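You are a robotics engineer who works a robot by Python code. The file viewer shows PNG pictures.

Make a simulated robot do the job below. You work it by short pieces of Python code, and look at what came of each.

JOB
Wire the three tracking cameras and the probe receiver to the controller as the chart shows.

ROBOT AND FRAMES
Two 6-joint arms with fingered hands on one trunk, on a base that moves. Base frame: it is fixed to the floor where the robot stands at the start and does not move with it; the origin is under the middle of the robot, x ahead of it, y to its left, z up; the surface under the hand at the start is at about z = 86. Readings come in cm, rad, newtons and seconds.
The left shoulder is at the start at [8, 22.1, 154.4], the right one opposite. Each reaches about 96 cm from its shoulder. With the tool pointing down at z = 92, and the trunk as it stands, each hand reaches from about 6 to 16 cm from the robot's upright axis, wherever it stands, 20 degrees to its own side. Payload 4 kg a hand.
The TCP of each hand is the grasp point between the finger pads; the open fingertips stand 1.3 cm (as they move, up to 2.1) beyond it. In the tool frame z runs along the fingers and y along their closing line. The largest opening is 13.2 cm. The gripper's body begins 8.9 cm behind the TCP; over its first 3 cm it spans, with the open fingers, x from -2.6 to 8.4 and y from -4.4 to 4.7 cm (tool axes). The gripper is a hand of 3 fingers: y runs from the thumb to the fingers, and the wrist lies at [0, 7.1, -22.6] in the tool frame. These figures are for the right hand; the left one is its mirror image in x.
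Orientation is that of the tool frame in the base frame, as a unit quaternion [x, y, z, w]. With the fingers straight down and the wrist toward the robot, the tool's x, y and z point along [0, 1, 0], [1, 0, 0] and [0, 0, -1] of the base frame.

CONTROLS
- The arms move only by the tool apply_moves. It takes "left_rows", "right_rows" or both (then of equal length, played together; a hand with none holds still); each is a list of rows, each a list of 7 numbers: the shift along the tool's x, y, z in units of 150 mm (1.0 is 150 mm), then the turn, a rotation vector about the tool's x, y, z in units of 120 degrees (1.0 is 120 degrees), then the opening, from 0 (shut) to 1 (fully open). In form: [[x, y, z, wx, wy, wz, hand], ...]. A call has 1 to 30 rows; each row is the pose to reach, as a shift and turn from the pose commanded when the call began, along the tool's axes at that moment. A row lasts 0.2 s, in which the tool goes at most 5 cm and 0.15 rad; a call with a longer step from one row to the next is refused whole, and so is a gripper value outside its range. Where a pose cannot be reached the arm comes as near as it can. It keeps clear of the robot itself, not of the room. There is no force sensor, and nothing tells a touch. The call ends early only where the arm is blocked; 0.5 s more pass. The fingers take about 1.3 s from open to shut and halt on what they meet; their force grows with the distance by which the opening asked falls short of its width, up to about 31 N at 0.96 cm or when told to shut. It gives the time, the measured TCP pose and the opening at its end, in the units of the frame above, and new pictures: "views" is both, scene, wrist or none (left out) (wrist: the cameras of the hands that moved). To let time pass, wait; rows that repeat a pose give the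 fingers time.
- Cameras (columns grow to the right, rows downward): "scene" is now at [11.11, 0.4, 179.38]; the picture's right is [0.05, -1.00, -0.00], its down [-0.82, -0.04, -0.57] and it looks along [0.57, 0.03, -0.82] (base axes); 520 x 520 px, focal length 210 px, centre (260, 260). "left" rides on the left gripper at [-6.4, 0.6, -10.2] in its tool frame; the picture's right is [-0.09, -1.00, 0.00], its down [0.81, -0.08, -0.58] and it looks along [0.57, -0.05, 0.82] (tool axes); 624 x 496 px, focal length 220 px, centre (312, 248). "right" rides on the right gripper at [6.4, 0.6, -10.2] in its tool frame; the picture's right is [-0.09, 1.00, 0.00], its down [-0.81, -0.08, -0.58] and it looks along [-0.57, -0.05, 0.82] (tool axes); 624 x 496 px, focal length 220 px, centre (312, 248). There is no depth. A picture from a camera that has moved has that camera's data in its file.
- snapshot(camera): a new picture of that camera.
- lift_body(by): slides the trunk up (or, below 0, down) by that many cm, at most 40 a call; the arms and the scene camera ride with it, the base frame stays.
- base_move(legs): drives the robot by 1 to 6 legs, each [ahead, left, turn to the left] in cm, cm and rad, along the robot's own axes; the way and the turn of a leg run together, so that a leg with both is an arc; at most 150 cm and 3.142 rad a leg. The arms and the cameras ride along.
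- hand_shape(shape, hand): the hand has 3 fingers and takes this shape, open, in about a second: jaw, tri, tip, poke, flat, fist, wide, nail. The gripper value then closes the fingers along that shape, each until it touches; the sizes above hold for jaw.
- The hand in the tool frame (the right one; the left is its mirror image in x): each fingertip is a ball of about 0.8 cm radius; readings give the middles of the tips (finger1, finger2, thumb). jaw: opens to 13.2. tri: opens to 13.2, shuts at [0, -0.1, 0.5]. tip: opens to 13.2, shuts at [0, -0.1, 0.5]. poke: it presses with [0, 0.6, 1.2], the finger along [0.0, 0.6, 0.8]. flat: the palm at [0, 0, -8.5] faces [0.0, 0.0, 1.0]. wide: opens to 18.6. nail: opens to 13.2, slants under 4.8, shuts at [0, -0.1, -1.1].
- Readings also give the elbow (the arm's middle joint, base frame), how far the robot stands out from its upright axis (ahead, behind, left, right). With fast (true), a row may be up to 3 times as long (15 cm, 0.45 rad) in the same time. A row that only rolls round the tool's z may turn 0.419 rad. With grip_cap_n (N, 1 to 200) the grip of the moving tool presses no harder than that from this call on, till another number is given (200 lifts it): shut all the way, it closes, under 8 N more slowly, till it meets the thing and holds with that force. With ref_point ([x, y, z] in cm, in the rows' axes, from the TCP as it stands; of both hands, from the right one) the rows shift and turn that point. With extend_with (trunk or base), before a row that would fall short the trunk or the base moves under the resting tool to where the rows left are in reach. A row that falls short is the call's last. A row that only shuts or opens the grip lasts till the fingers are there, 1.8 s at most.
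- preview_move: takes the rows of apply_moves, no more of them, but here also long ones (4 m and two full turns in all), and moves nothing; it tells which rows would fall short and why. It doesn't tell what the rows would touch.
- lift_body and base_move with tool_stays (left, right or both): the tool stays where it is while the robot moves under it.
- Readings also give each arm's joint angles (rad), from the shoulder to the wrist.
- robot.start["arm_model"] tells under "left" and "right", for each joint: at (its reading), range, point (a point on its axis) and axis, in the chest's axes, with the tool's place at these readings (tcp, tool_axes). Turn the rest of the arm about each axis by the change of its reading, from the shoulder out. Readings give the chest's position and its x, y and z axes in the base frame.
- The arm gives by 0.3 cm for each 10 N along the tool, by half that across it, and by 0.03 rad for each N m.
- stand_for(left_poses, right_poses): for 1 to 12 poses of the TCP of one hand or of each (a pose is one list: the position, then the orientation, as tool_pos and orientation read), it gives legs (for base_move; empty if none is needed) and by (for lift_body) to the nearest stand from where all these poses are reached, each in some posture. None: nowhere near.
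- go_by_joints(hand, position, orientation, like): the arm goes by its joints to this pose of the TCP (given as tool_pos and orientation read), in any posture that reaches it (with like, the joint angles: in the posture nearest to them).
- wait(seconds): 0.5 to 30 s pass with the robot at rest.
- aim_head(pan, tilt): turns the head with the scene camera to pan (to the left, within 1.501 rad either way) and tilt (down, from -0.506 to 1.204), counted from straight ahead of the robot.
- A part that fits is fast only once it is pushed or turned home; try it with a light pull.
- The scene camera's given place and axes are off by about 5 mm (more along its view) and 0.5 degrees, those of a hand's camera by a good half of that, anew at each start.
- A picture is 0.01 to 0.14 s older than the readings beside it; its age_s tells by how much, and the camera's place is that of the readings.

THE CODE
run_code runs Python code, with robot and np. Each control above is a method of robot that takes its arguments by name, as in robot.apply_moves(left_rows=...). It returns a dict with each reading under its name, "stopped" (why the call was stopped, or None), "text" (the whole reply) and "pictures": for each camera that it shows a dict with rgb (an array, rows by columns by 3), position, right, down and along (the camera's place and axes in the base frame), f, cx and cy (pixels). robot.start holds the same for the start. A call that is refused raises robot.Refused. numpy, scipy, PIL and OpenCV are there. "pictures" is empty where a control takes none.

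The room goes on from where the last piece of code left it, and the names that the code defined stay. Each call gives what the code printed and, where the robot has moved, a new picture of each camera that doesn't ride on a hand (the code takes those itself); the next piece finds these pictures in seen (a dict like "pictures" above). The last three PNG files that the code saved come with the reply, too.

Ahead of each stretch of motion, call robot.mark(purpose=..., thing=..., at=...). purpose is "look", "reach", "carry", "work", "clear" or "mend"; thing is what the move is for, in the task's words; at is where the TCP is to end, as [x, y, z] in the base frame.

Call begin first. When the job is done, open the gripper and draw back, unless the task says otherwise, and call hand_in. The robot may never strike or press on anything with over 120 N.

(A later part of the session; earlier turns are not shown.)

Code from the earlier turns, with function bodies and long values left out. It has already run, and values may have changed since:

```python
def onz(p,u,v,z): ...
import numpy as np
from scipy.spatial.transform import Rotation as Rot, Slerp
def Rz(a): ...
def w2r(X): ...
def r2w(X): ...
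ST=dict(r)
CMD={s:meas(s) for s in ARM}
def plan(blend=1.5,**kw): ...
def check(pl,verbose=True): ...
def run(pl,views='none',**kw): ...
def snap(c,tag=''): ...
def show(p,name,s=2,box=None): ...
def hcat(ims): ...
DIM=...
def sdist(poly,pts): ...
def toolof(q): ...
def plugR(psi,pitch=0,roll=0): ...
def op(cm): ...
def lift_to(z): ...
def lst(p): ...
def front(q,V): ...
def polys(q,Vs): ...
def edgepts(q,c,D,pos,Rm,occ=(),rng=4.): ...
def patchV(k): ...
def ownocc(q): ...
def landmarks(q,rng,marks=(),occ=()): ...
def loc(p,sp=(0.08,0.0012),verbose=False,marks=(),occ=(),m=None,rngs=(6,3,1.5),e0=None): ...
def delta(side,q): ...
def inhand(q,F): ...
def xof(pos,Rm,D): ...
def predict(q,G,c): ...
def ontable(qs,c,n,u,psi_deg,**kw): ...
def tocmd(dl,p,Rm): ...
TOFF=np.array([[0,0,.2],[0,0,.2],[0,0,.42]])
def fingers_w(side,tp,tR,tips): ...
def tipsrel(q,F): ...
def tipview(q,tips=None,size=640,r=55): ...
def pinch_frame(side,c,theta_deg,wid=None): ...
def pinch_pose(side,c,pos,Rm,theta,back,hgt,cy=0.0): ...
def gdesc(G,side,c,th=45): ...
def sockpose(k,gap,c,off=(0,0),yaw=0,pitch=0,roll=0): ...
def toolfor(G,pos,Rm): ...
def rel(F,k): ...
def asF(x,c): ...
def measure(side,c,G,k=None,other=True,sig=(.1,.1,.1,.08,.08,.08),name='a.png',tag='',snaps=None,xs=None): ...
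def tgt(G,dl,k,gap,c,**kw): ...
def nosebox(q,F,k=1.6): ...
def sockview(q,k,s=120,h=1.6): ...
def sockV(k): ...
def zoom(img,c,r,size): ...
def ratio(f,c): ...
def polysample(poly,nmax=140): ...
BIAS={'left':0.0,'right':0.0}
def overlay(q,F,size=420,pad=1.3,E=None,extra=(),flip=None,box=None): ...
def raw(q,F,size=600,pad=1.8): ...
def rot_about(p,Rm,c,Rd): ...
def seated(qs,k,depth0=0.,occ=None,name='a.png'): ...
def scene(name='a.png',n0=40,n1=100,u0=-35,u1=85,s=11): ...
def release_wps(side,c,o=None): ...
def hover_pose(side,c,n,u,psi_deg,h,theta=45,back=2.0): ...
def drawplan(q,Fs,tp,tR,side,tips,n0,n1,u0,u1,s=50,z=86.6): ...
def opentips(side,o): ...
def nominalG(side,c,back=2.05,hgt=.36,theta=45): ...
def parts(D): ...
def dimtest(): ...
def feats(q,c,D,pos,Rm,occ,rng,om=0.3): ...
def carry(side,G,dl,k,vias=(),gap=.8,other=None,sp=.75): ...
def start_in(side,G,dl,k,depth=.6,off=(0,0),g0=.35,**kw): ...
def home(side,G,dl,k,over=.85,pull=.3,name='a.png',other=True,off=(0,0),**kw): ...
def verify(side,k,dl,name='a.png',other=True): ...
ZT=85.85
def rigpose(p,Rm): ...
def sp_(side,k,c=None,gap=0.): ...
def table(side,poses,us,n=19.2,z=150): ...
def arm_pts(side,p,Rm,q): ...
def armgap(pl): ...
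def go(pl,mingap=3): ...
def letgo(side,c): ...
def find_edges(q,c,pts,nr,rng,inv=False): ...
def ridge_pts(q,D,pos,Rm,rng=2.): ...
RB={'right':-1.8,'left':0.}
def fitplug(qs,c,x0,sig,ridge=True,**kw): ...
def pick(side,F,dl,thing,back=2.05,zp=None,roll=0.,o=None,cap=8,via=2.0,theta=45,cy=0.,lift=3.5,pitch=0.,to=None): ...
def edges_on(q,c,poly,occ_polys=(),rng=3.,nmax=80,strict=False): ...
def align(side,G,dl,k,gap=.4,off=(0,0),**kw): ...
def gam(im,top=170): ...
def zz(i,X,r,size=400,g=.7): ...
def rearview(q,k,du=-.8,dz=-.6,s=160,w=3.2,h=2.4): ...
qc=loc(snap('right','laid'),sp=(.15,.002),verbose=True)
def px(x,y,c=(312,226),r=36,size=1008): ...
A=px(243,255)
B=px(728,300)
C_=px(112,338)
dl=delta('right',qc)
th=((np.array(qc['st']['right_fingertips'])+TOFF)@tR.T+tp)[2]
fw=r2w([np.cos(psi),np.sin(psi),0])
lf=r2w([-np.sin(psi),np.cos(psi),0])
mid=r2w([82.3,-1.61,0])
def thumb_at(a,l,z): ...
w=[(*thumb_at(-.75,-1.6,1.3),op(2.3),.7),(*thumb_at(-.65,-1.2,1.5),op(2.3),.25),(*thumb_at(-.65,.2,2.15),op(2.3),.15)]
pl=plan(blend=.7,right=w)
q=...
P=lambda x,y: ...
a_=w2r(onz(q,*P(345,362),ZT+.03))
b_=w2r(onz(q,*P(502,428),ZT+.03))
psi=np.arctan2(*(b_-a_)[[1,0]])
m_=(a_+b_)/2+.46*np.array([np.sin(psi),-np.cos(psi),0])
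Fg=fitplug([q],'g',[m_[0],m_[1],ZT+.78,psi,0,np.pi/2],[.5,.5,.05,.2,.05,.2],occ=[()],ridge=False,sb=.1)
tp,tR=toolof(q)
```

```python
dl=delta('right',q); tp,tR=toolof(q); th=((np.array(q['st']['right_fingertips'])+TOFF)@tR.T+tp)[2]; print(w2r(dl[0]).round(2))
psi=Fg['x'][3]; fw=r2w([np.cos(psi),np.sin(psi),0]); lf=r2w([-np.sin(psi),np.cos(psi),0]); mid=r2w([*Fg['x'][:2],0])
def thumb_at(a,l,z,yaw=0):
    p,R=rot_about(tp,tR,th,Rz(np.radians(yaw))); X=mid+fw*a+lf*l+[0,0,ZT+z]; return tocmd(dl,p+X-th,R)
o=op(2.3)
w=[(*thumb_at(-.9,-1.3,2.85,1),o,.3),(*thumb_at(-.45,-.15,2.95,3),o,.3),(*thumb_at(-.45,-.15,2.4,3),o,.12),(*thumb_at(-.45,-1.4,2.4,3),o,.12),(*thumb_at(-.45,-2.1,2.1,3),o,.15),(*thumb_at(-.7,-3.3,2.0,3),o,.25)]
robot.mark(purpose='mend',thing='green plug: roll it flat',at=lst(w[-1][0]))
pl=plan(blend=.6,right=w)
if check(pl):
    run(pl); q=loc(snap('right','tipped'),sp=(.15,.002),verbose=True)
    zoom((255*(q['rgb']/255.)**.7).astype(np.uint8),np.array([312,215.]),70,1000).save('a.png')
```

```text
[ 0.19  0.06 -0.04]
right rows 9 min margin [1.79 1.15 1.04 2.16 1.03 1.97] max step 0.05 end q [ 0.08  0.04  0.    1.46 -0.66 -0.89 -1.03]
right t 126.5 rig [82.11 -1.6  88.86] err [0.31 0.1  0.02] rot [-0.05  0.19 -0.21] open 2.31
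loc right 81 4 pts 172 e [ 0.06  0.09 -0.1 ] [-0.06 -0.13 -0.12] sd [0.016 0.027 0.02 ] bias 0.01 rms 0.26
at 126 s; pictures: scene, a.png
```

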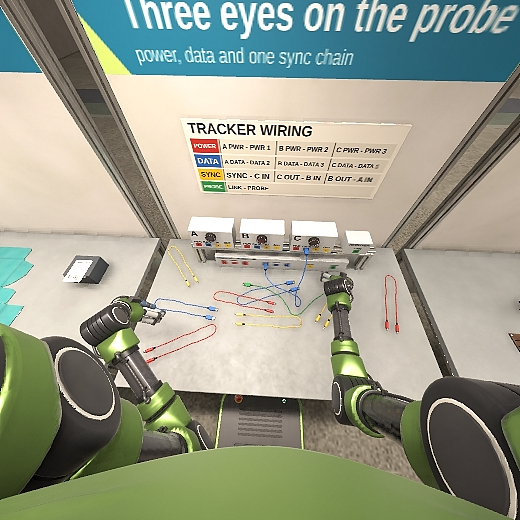

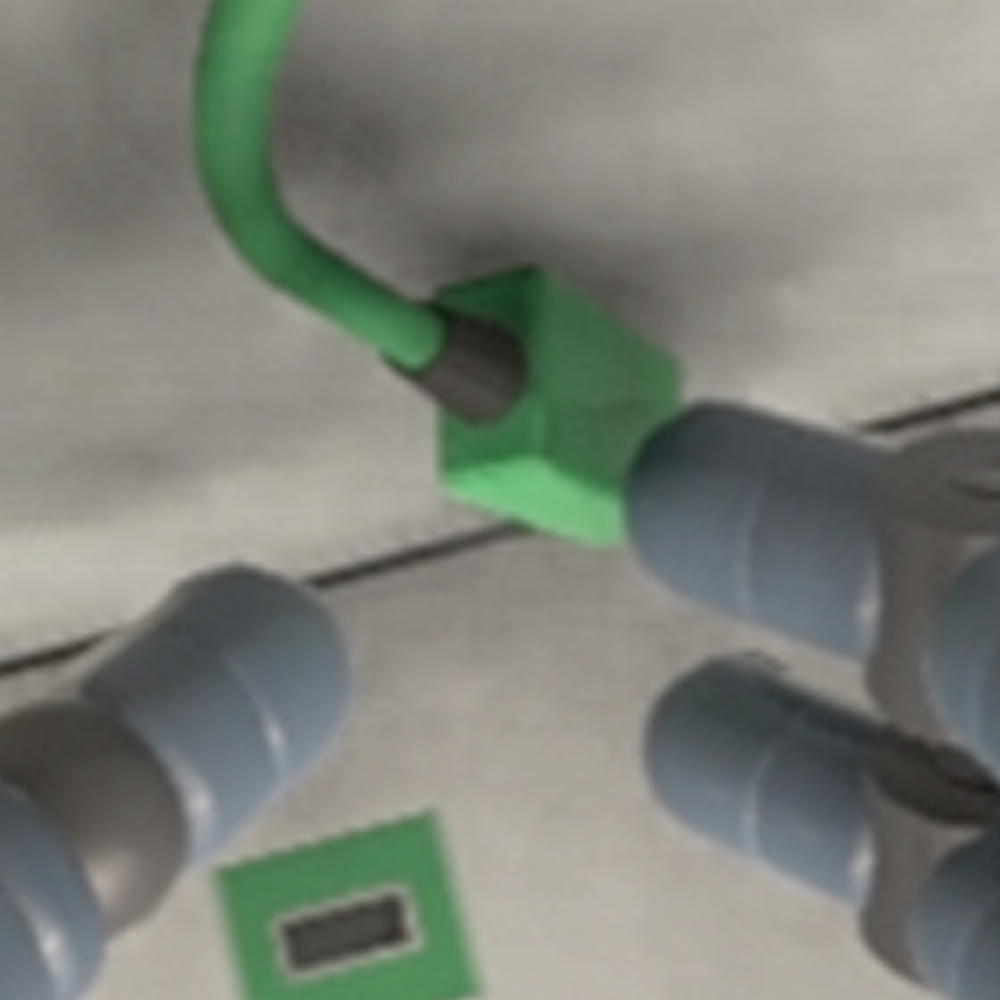

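```python
Fg2=fitplug([q],'g',Fg['x']+[0,-.5,.05,0,0,.3],[.5,.5,.1,.2,.05,.3],occ=[ownocc(q)],ridge=False,sb=.1)
hcat([raw(q,Fg2,600,pad=1.3),overlay(q,Fg2,600,pad=1.3,E=Fg2['E'][0])]).save('a.png')
print(tipsrel(q,Fg2).round(2)); tp,tR=toolof(q); print(np.array([w2r(t) for t in (np.array(q['st']['right_fingertips'])+TOFF)@tR.T+tp]).round(2),q['st']['right_fingertips'])
show(q,'b.png',2)
```

```text
g mid [82.07 -0.43 86.68] ypr [ 25.4  -0.4 105.7] sd [0.08 0.01 0.03] [0.3 0.4 1. ] n [118] rms 0.27 bias [0.   0.01] bw 0.71
[[-1.26  0.95 -1.36]
 [-0.    2.79 -0.83]
 [-2.16  1.95  2.53]]
[[81.75  0.59 87.96]
 [83.33  0.22 89.58]
 [82.66 -3.42 87.88]] [[1.12, 1.94, 0.5], [-1.17, 1.9, 0.42], [-0.03, -2.01, 0.43]]
at 126 s; pictures: a.png, b.png
```

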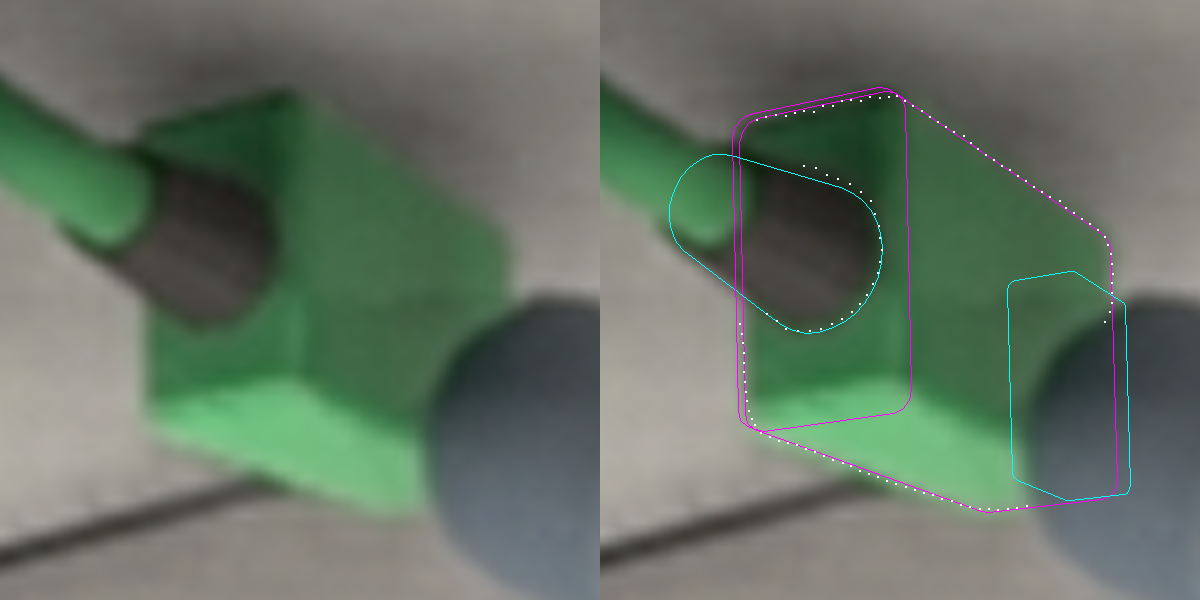

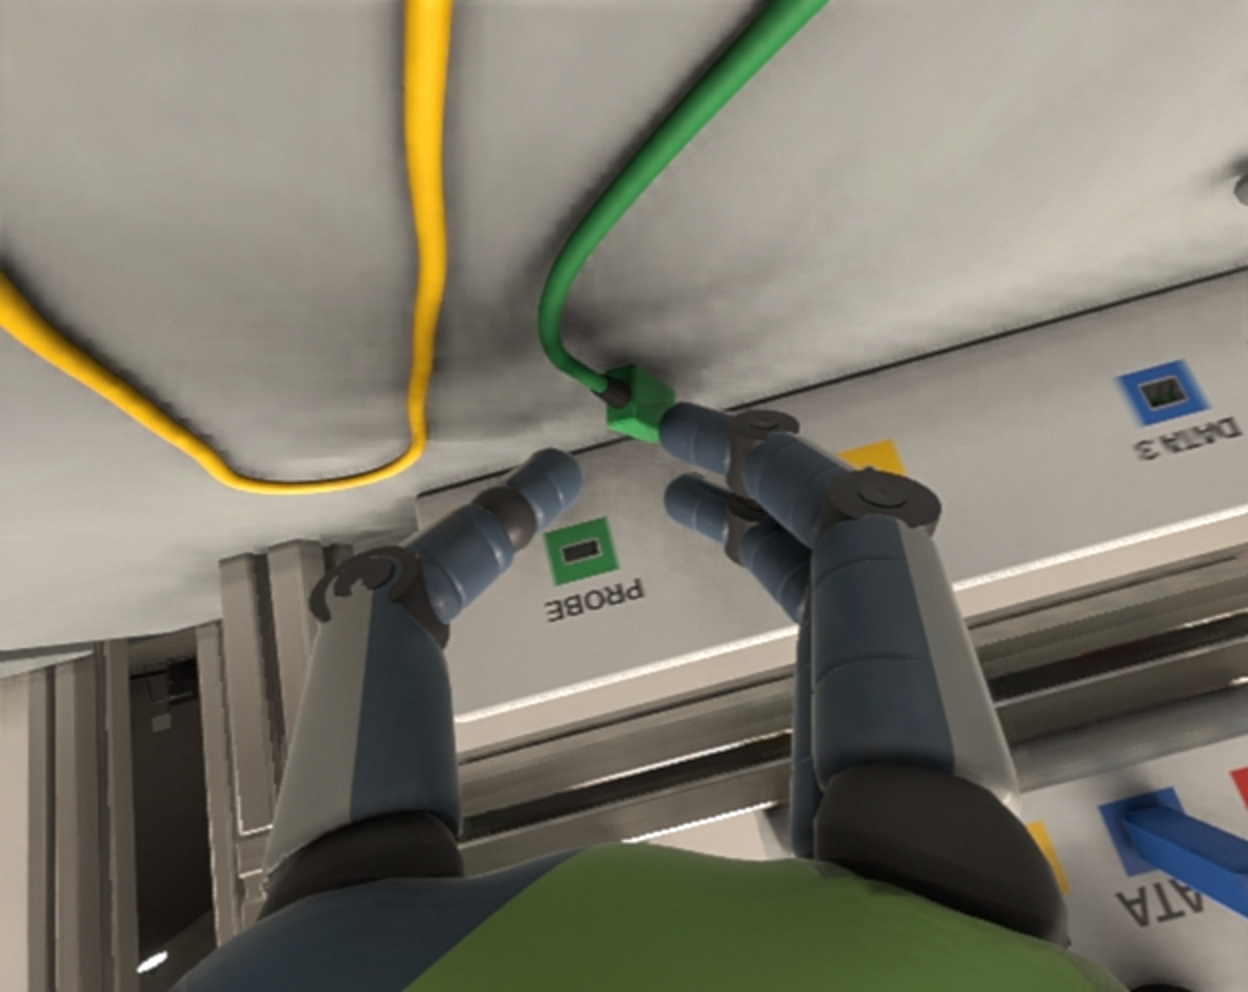

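```python
p1,R0=CMD['right']; psi=Fg2['x'][3]; fw=r2w([np.cos(psi),np.sin(psi),0]); lf=r2w([-np.sin(psi),np.cos(psi),0]); o=op(2.3)
robot.mark(purpose='mend',thing='green plug: roll it flat',at=lst(p1-lf*2))
run({'right':[(p1+lf*l+[0,0,z],R0,o) for l,z in ((-.45,.07),(-.9,.05),(-1.3,-.02),(-1.7,-.15),(-2.0,-.28))]})
q=loc(snap('right','tipped'),sp=(.15,.002),verbose=True)
zoom((255*(q['rgb']/255.)**.7).astype(np.uint8),np.array([312,215.]),70,1000).save('a.png')
```

```text
right t 127.9 rig [82.97 -3.4  88.63] err [0.32 0.1  0.07] rot [-0.02 -0.06 -0.24] open 2.33
loc right 82 5 pts 194 e [0.15 0.08 0.  ] [-0.09 -0.01 -0.02] sd [0.011 0.015 0.012] bias 0.04 rms 0.19
at 128 s; pictures: scene, a.png
```

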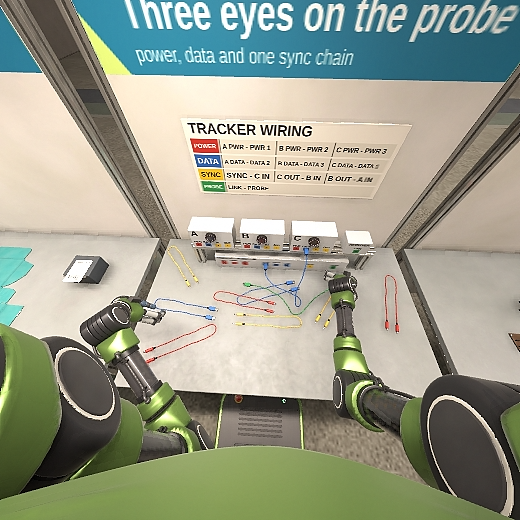

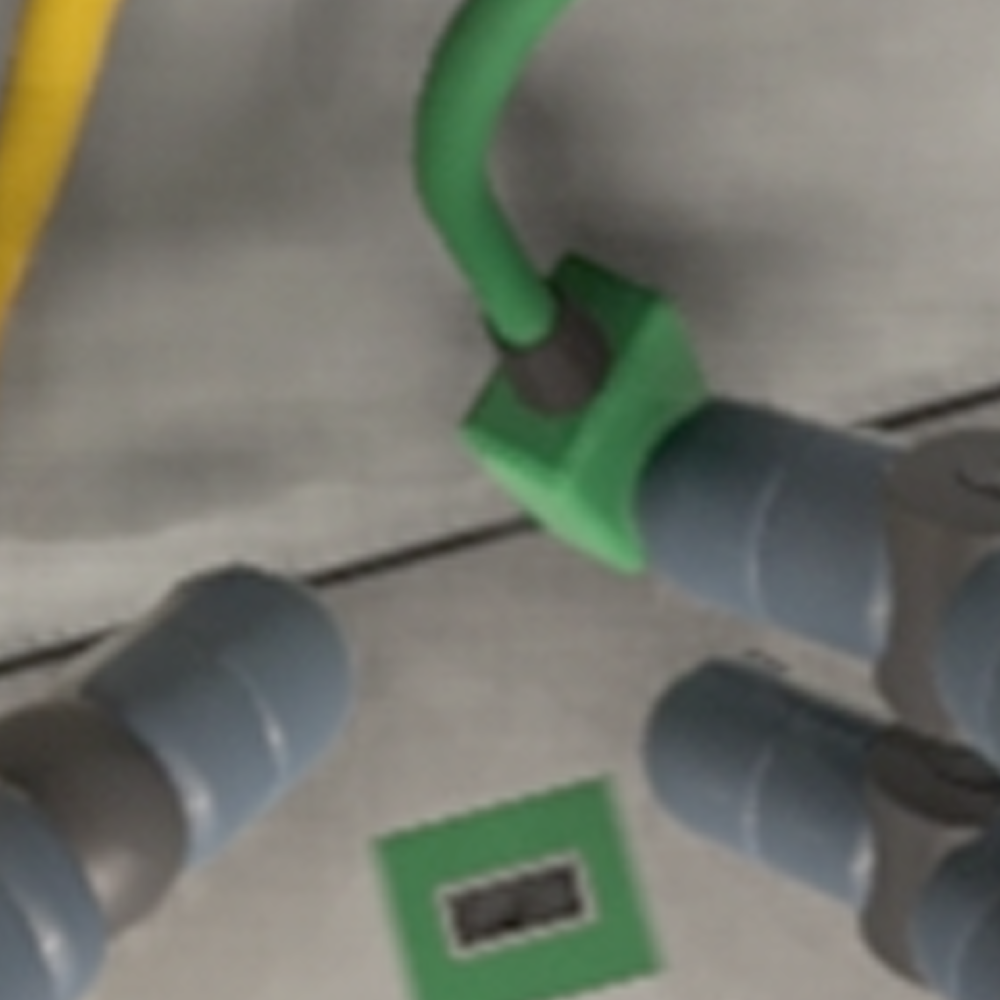

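```python
Fg3=fitplug([q],'g',Fg2['x']+[.5,-1.1,.05,0,0,.5],[.5,.5,.1,.2,.1,.3],occ=[ownocc(q)],ridge=False,sb=.1)
hcat([raw(q,Fg3,600,pad=1.3),overlay(q,Fg3,600,pad=1.3,E=Fg3['E'][0])]).save('a.png')
print(tipsrel(q,Fg3).round(2)); tp,tR=toolof(q); print(np.array([w2r(t) for t in (np.array(q['st']['right_fingertips'])+TOFF)@tR.T+tp]).round(2),q['st']['right_fingertips'])
show(q,'b.png',2)
```

```text
g mid [82.64 -2.03 86.68] ypr [ 12.8  -0.2 136.4] sd [0.08 0.01 0.03] [0.4 0.7 1. ] n [105] rms 0.21 bias [ 0.   -0.02] bw 0.74
[[-1.23  0.13 -1.28]
 [ 0.23  1.76 -1.97]
 [-1.22  3.06  1.62]]
[[82.63 -1.22 87.7 ]
 [84.21 -1.59 89.32]
 [83.56 -5.24 87.62]] [[1.12, 1.94, 0.5], [-1.17, 1.9, 0.42], [-0.03, -2.01, 0.43]]
at 128 s; pictures: a.png, b.png
```

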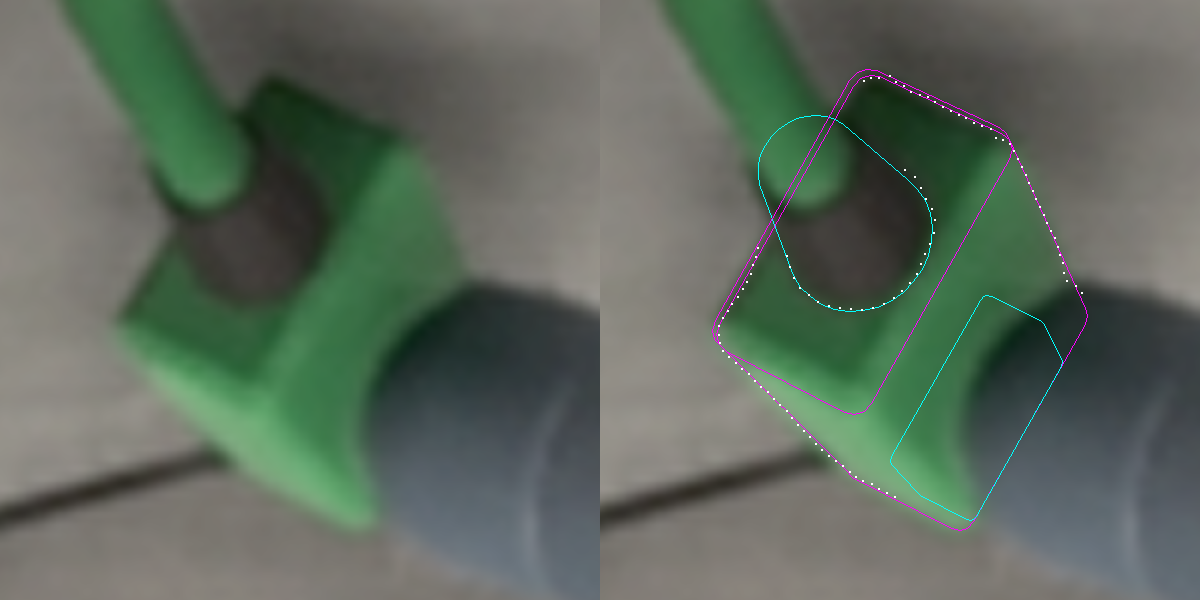

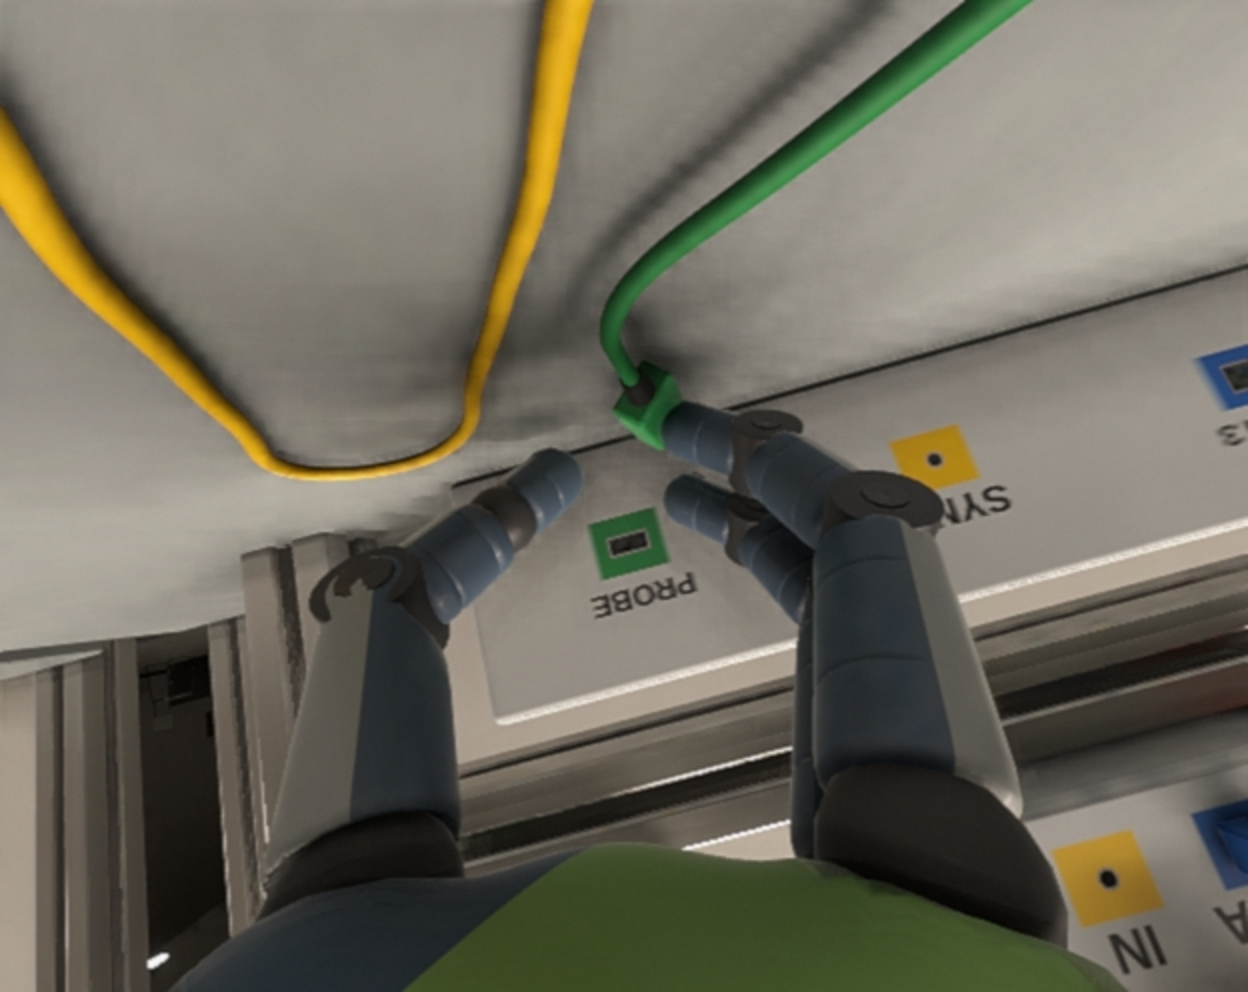

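```python
p1,R0=CMD['right']; psi=np.radians(15); fw=r2w([np.cos(psi),np.sin(psi),0]); lf=r2w([-np.sin(psi),np.cos(psi),0]); o=op(2.3)
robot.mark(purpose='mend',thing='green plug: press it flat',at=lst(p1-lf*1.8))
run({'right':[(p1+lf*l+fw*a+[0,0,z],R0,o) for l,z,a in ((-.3,.35,-.15),(-.7,.5,-.3),(-1.2,.45,-.3),(-1.65,.25,-.3),(-1.8,-.12,-.3))]})
q=loc(snap('right','tipped'),sp=(.15,.002),verbose=True)
Fg4=fitplug([q],'g',Fg3['x']+[.2,-1.1,-.3,-.1,0,.6],[.5,.5,.15,.2,.1,.3],occ=[ownocc(q)],ridge=False,sb=.1)
hcat([raw(q,Fg4,600,pad=1.6),overlay(q,Fg4,600,pad=1.6,E=Fg4['E'][0])]).save('a.png')
print(tipsrel(q,Fg4).round(2)); tp,tR=toolof(q); print(np.array([w2r(t) for t in (np.array(q['st']['right_fingertips'])+TOFF)@tR.T+tp]).round(2),q['st']['right_fingertips'])
show(q,'b.png',2)
```

```text
right t 129.3 rig [83.06 -5.35 88.58] err [ 0.23 -0.03  0.14] rot [-0.02 -0.06 -0.24] open 2.33
loc right 83 4 pts 154 e [ 0.14  0.26 -0.02] [-0.03 -0.02  0.01] sd [0.013 0.02  0.014] bias 0.04 rms 0.17
g mid [81.1  -3.01 86.22] ypr [ 20.3 -12.3 136.9] sd [0.32 0.14 0.12] [7.5 4.7 3.6] n [30] rms 0.8 bias [0.   0.03] bw 0.73
[[-0.2   1.73 -0.87]
 [ 0.78  3.66 -1.62]
 [-0.71  4.58  2.06]]
[[82.79 -3.1  87.74]
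 [84.37 -3.46 89.36]
 [83.7  -7.11 87.66]] [[1.12, 1.94, 0.5], [-1.17, 1.9, 0.42], [-0.03, -2.01, 0.43]]
at 129 s; pictures: scene, a.png, b.png
```

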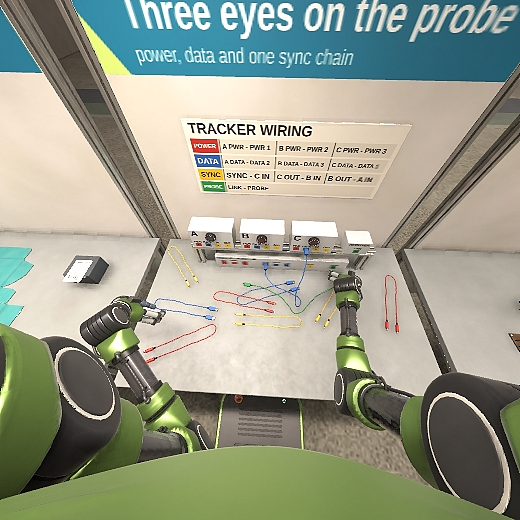

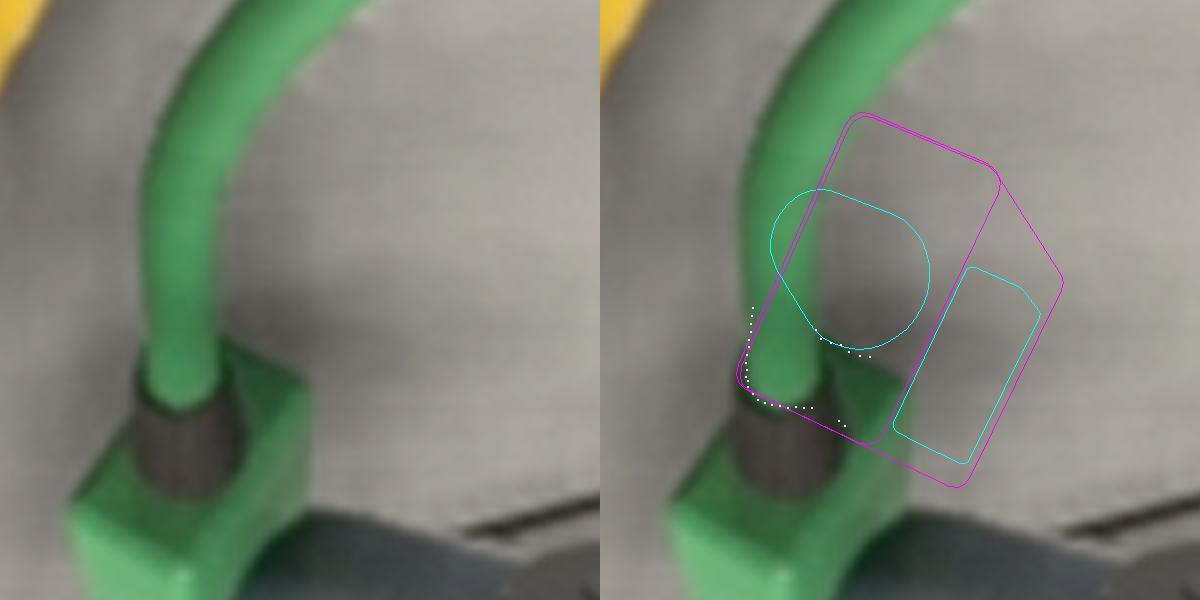

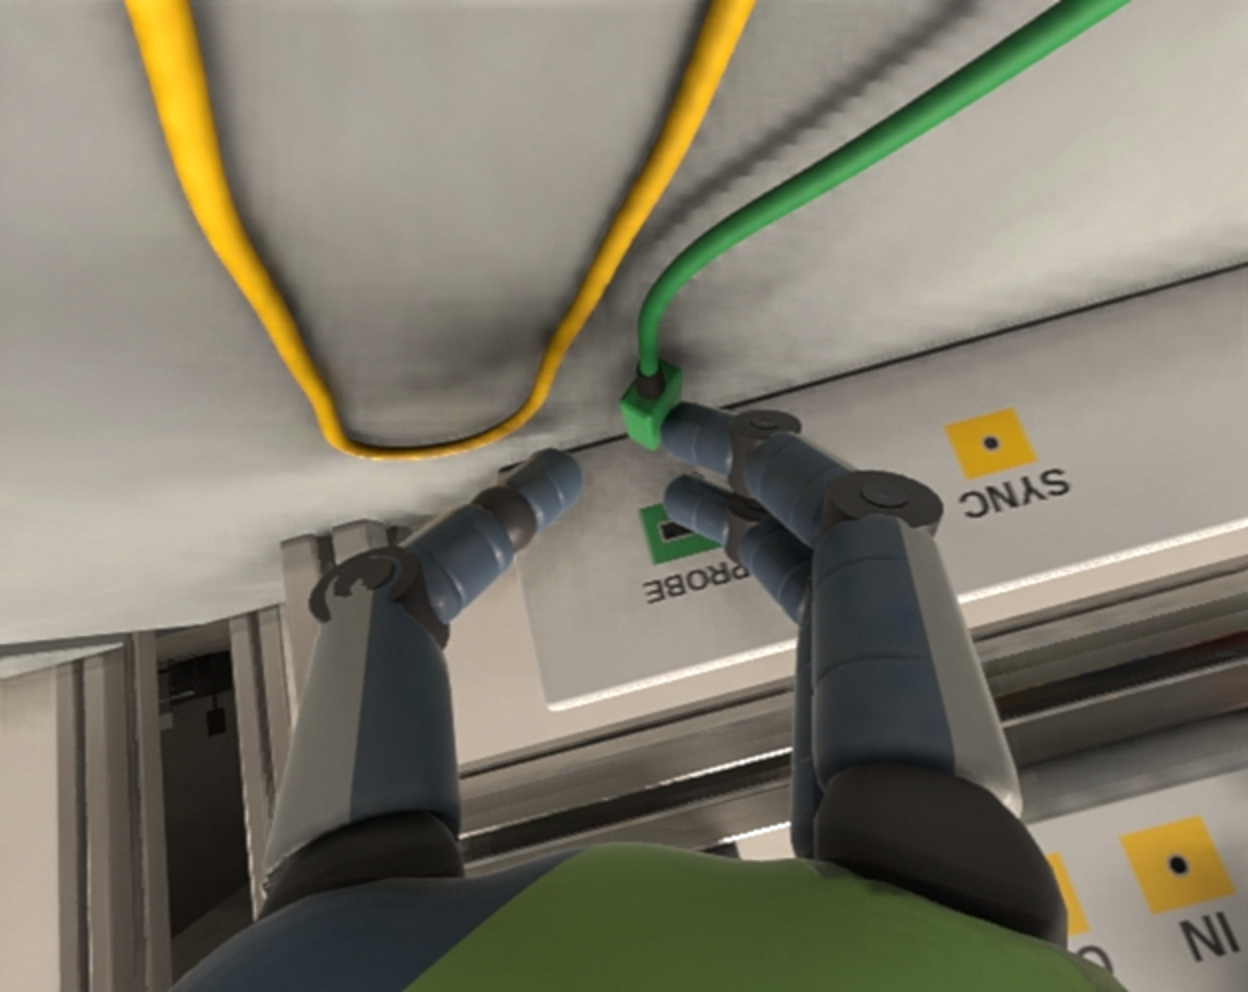

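```python
Fg4=fitplug([q],'g',[82.85,-3.9,86.68,np.radians(3),0,np.radians(140)],[.5,.5,.1,.2,.1,.3],occ=[ownocc(q)],ridge=False,sb=.1)
hcat([raw(q,Fg4,600,pad=1.6),overlay(q,Fg4,600,pad=1.6,E=Fg4['E'][0])]).save('a.png')
print(tipsrel(q,Fg4).round(2))
print(BIAS,RB)
```

```text
g mid [82.67 -3.9  86.69] ypr [  2.4  -0.8 138.2] sd [0.09 0.01 0.03] [0.2 0.5 0.7] n [101] rms 0.18 bias [0.   0.01] bw 0.71
[[-1.27  0.11 -1.31]
 [ 0.27  1.52 -2.25]
 [-0.52  3.08  1.44]]
{'left': 0.0, 'right': 0.0} {'right': -1.8, 'left': 0.0}
at 129 s; pictures: a.png
```

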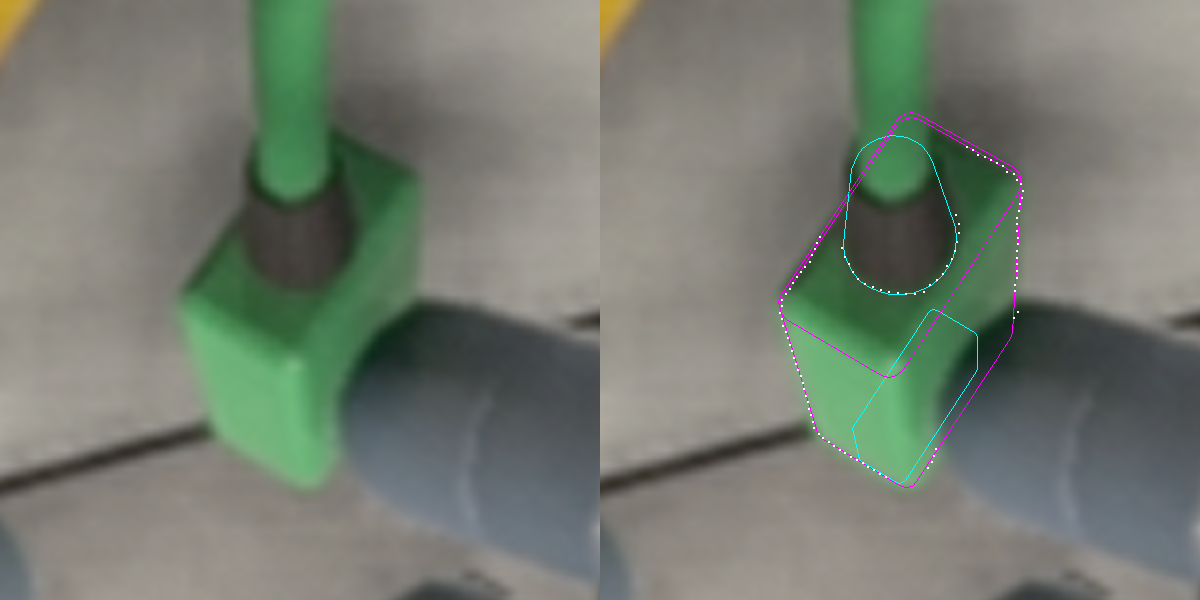

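```python
dl=delta('right',q); print(w2r(dl[0]).round(2)); dl=(r2w([.25,.06,0]),dl[1])
def stand_pose(side,pin,psi,roll=0.,theta=45,wid=.91):
    M,dy=pinch_frame(side,'g',theta,wid=wid); sx=1 if side=='right' else -1
    tR=plugR(psi,0,-sx*np.radians(roll))@M.T; return pin-tR@np.array([sx*.6,0,.77]),tR
gp,gR=tocmd(dl,*stand_pose('right',r2w([81.9,-3.2,ZT+1.35]),np.radians(3)))
robot.mark(purpose='mend',thing='green plug: grip it as it stands',at=lst(gp))
pl=plan(blend=.7,right=[(gp,gR,op(2.1),.5)])
if check(pl):
    run(pl); q=loc(snap('right','standing'),sp=(.15,.002),verbose=True)
    Fg=fitplug([q],'g',[82.65,-3.2,86.63,np.radians(5),0,np.radians(92)],[.5,.5,.1,.2,.1,.3],occ=[ownocc(q)],ridge=False,sb=.1)
    hcat([raw(q,Fg,600,pad=2.2),overlay(q,Fg,600,pad=2.2,E=Fg['E'][0])]).save('a.png'); print(tipsrel(q,Fg).round(2))
```

```text
[0.26 0.08 0.18]
right rows 7 min margin [1.71 1.23 1.15 2.22 0.86 1.94] max step 0.06 end q [ 0.07  0.09  0.    1.41 -0.64 -1.15 -0.72]
right t 131.3 rig [81.64 -3.5  88.21] err [0.17 0.05 0.09] rot [-0.02 -0.37  0.22] open 2.24
loc right 84 3 pts 141 e [0.08 0.05 0.01] [-0.11 -0.06 -0.06] sd [0.009 0.028 0.015] bias 0.12 rms 0.16
g mid [82.58 -3.6  86.65] ypr [ 4.1 -0.1 99.8] sd [0.09 0.03 0.03] [0.3 0.4 1. ] n [123] rms 0.24 bias [0.   0.01] bw 0.72
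[[-1.55  0.6  -2.4 ]
 [-0.3   2.27 -1.44]
 [-2.29  0.62  1.51]]
at 131 s; pictures: scene, a.png
```

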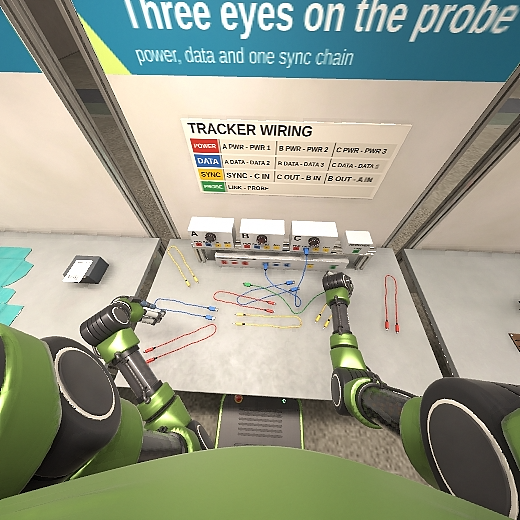

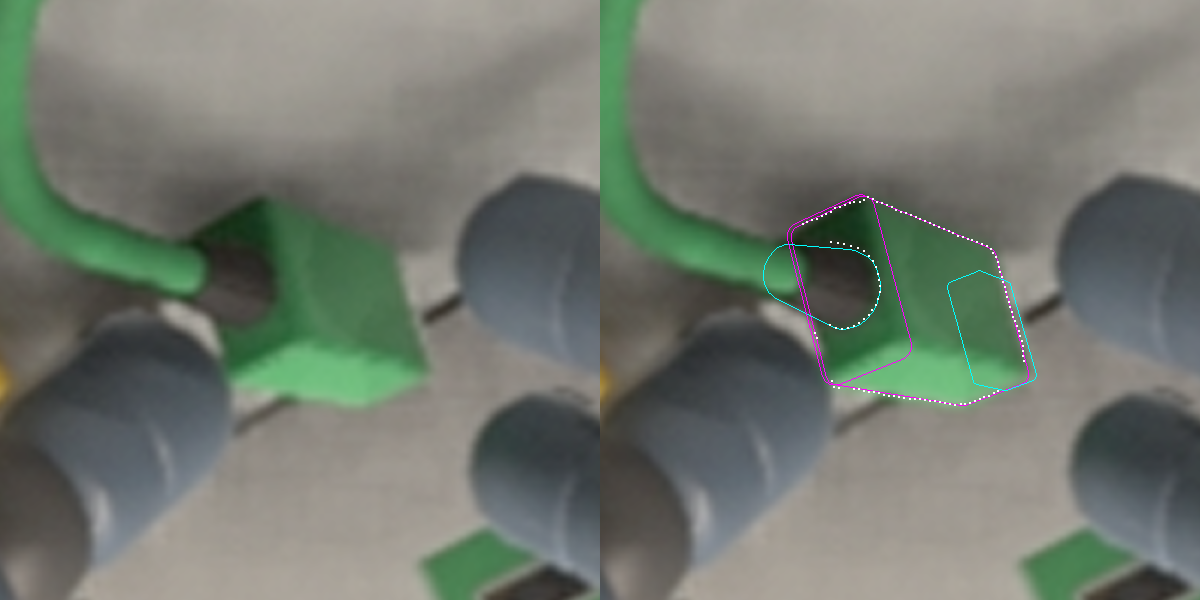

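```python
dl=delta('right',q); psi=Fg['x'][3]
pin=Fg['pos']-Fg['R'][:,0]*2.0; pin[2]=ZT+1.15
gp,gR=tocmd(dl,*stand_pose('right',pin,psi))
robot.mark(purpose='mend',thing='green plug: move it clear of PROBE',at=lst(gp))
run({'right':[(gp,gR,op(1.6)),(gp,gR,0.)]},grip_cap_n=7); print(ST['right_fingertips'])
pin2=r2w([80.0,3.8,ZT+1.25]); gp2,gR2=tocmd(dl,*stand_pose('right',pin2,np.radians(0)))
robot.mark(purpose='mend',thing='green plug: move it clear of PROBE',at=lst(gp2))
pl=plan(blend=1.,right=[(gp+r2w([-.3,1,2.0]),gR,0.,.45),(gp2+r2w([0,-1,2.0]),gR2,0.,.6),(gp2,gR2,0.,.3)])
if check(pl):
    run(pl); qa=loc(snap('right','held'),sp=(.15,.002),verbose=True); print(qa['st']['right_fingertips'])
    Fa=fitplug([qa],'g',[80.6,3.8,86.7,0,0,np.radians(92)],[.5,.5,.2,.2,.2,.3],occ=[ownocc(qa)],ridge=False,sb=.1)
    hcat([raw(qa,Fa,600,pad=2.2),overlay(qa,Fa,600,pad=2.2,E=Fa['E'][0])]).save('a.png'); print(tipsrel(qa,Fa).round(2))
    qsn=scene('b.png',n0=50,n1=90,u0=-25,u1=55,s=15)
```

```text
right t 133.1 rig [81.66 -3.93 88.  ] err [ 0.18 -0.04  0.15] rot [-0.21 -0.2   0.03] open 0.35
[[1.16, 1.12, 0.51], [-1.25, 0.74, 0.53], [0.02, -0.91, 0.32]]
right rows 7 min margin [1.74 1.2  1.05 2.18 0.67 2.25] max step 0.07 end q [-0.13  0.05  0.    1.45 -0.69 -1.31 -0.51]
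right t 135.3 rig [79.71  3.73 88.  ] err [0.22 0.17 0.05] rot [0.24 0.15 0.15] open 0.26
loc right 85 4 pts 144 e [0.22 0.24 0.01] [-0.05 -0.    0.02] sd [0.006 0.017 0.017] bias 0.03 rms 0.24
[[1.16, 1.12, 0.51], [-1.2, 0.59, 0.41], [0.01, -0.91, 0.47]]
g mid [80.88  3.97 86.52] ypr [ 2.4  0.  98.2] sd [0.11 0.04 0.04] [0.7 0.6 1.9] n [72] rms 0.16 bias [ 0.   -0.03] bw 0.77
[[-2.17  0.46 -1.24]
 [-1.12  2.03  0.28]
 [-2.26  0.67  1.09]]
at 135 s; pictures: scene, a.png, b.png
```

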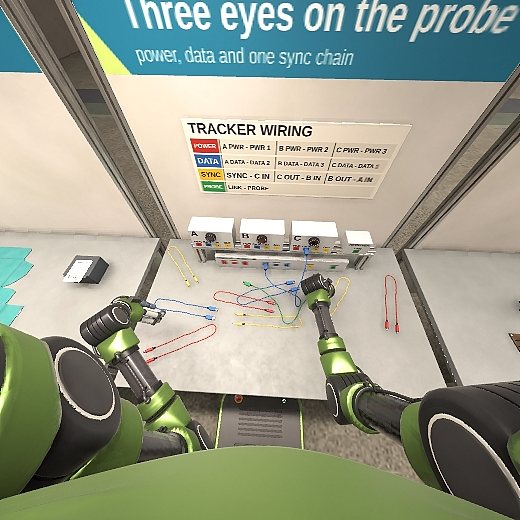

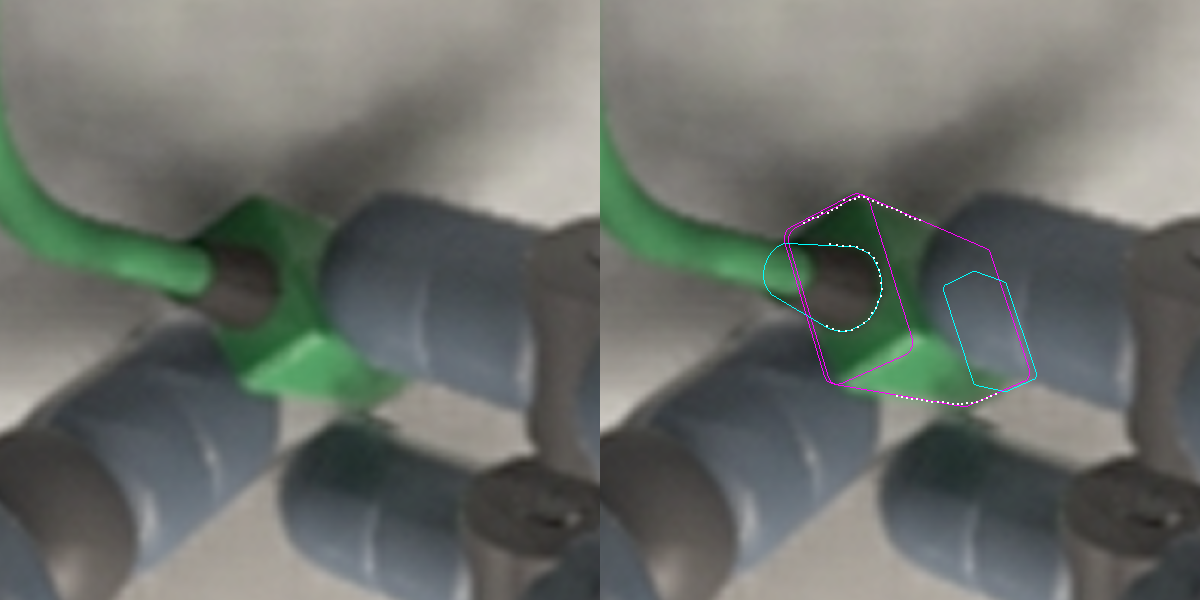

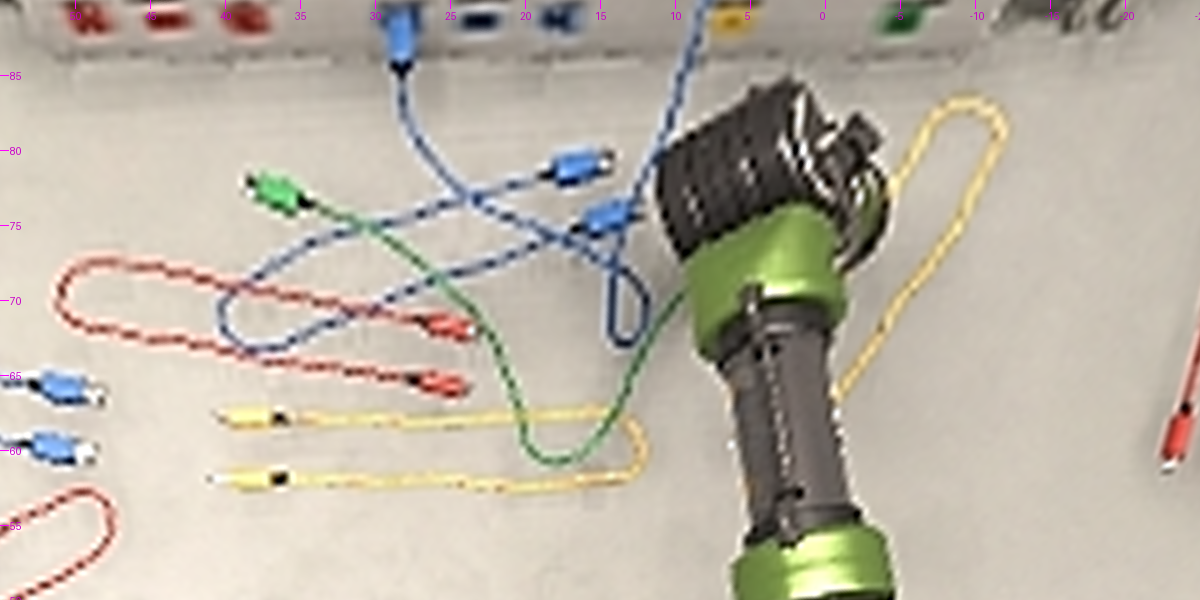

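```python
dl=delta('right',qa); p0,R0=CMD['right']
robot.mark(purpose='clear',thing='green plug',at=lst(p0+r2w([-2,0,3])))
run({'right':[(p0,R0,op(1.7))]})
hp,hR=tocmd(dl,*hover_pose('right','g',77.2,36.8,72,2.6))
Rmid=Slerp([0,1],Rot.from_matrix([R0,hR]))([.25,.7]).as_matrix()
robot.mark(purpose='reach',thing='second green plug',at=lst(hp))
pl=plan(right=[(p0+r2w([-1,0,3]),R0,op(2.2),.6),(r2w([66,5,97]),Rmid[0],op(2.2)),(r2w([64,24,98]),Rmid[1],op(2.2)),(hp+r2w([-1,-1,2]),hR,op(2.2)),(hp,hR,op(2.2),.5)])
if go(pl) is not None:
    q=loc(snap('right','hover'),sp=(.15,.002),verbose=True)
    F=ontable([q],'g',77.2,36.8,72,dims=[.1,.08,.05]); hcat([raw(q,F,600,pad=1.6),overlay(q,F,600,pad=1.6,E=F['E'][0])]).save('a.png')
    qsn=scene('b.png',n0=50,n1=90,u0=-25,u1=55,s=15); show(q,'c.png',2)
```

```text
right t 136.6 rig [79.7   3.75 88.03] err [0.22 0.19 0.08] rot [0.16 0.07 0.01] open 1.69
right rows 17 min margin [1.37 0.76 0.44 2.18 0.63 1.45] max step 0.15 end q [-0.47  0.15  0.    1.37 -0.28 -0.79 -1.54]
arm gap 22.8
right t 140.5 rig [77.04 36.16 90.25] err [0.19 0.16 0.22] rot [0.25 0.04 0.12] open 2.22
loc right 87 8 pts 333 e [-0.07  0.2  -0.02] [ 0.03 -0.13  0.1 ] sd [0.014 0.016 0.012] bias -0.1 rms 0.19
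g mid [77.14 36.28 86.3 ] ypr [70.6 -0.1  0. ] sd [0.02 0.02 0.01] [0.3 0.3 0.1] n [113] rms 0.21 bias [ 0.   -0.15] bw 0.75 dims 2.77 1.5 0.95
at 141 s; pictures: scene, a.png, b.png, c.png
```

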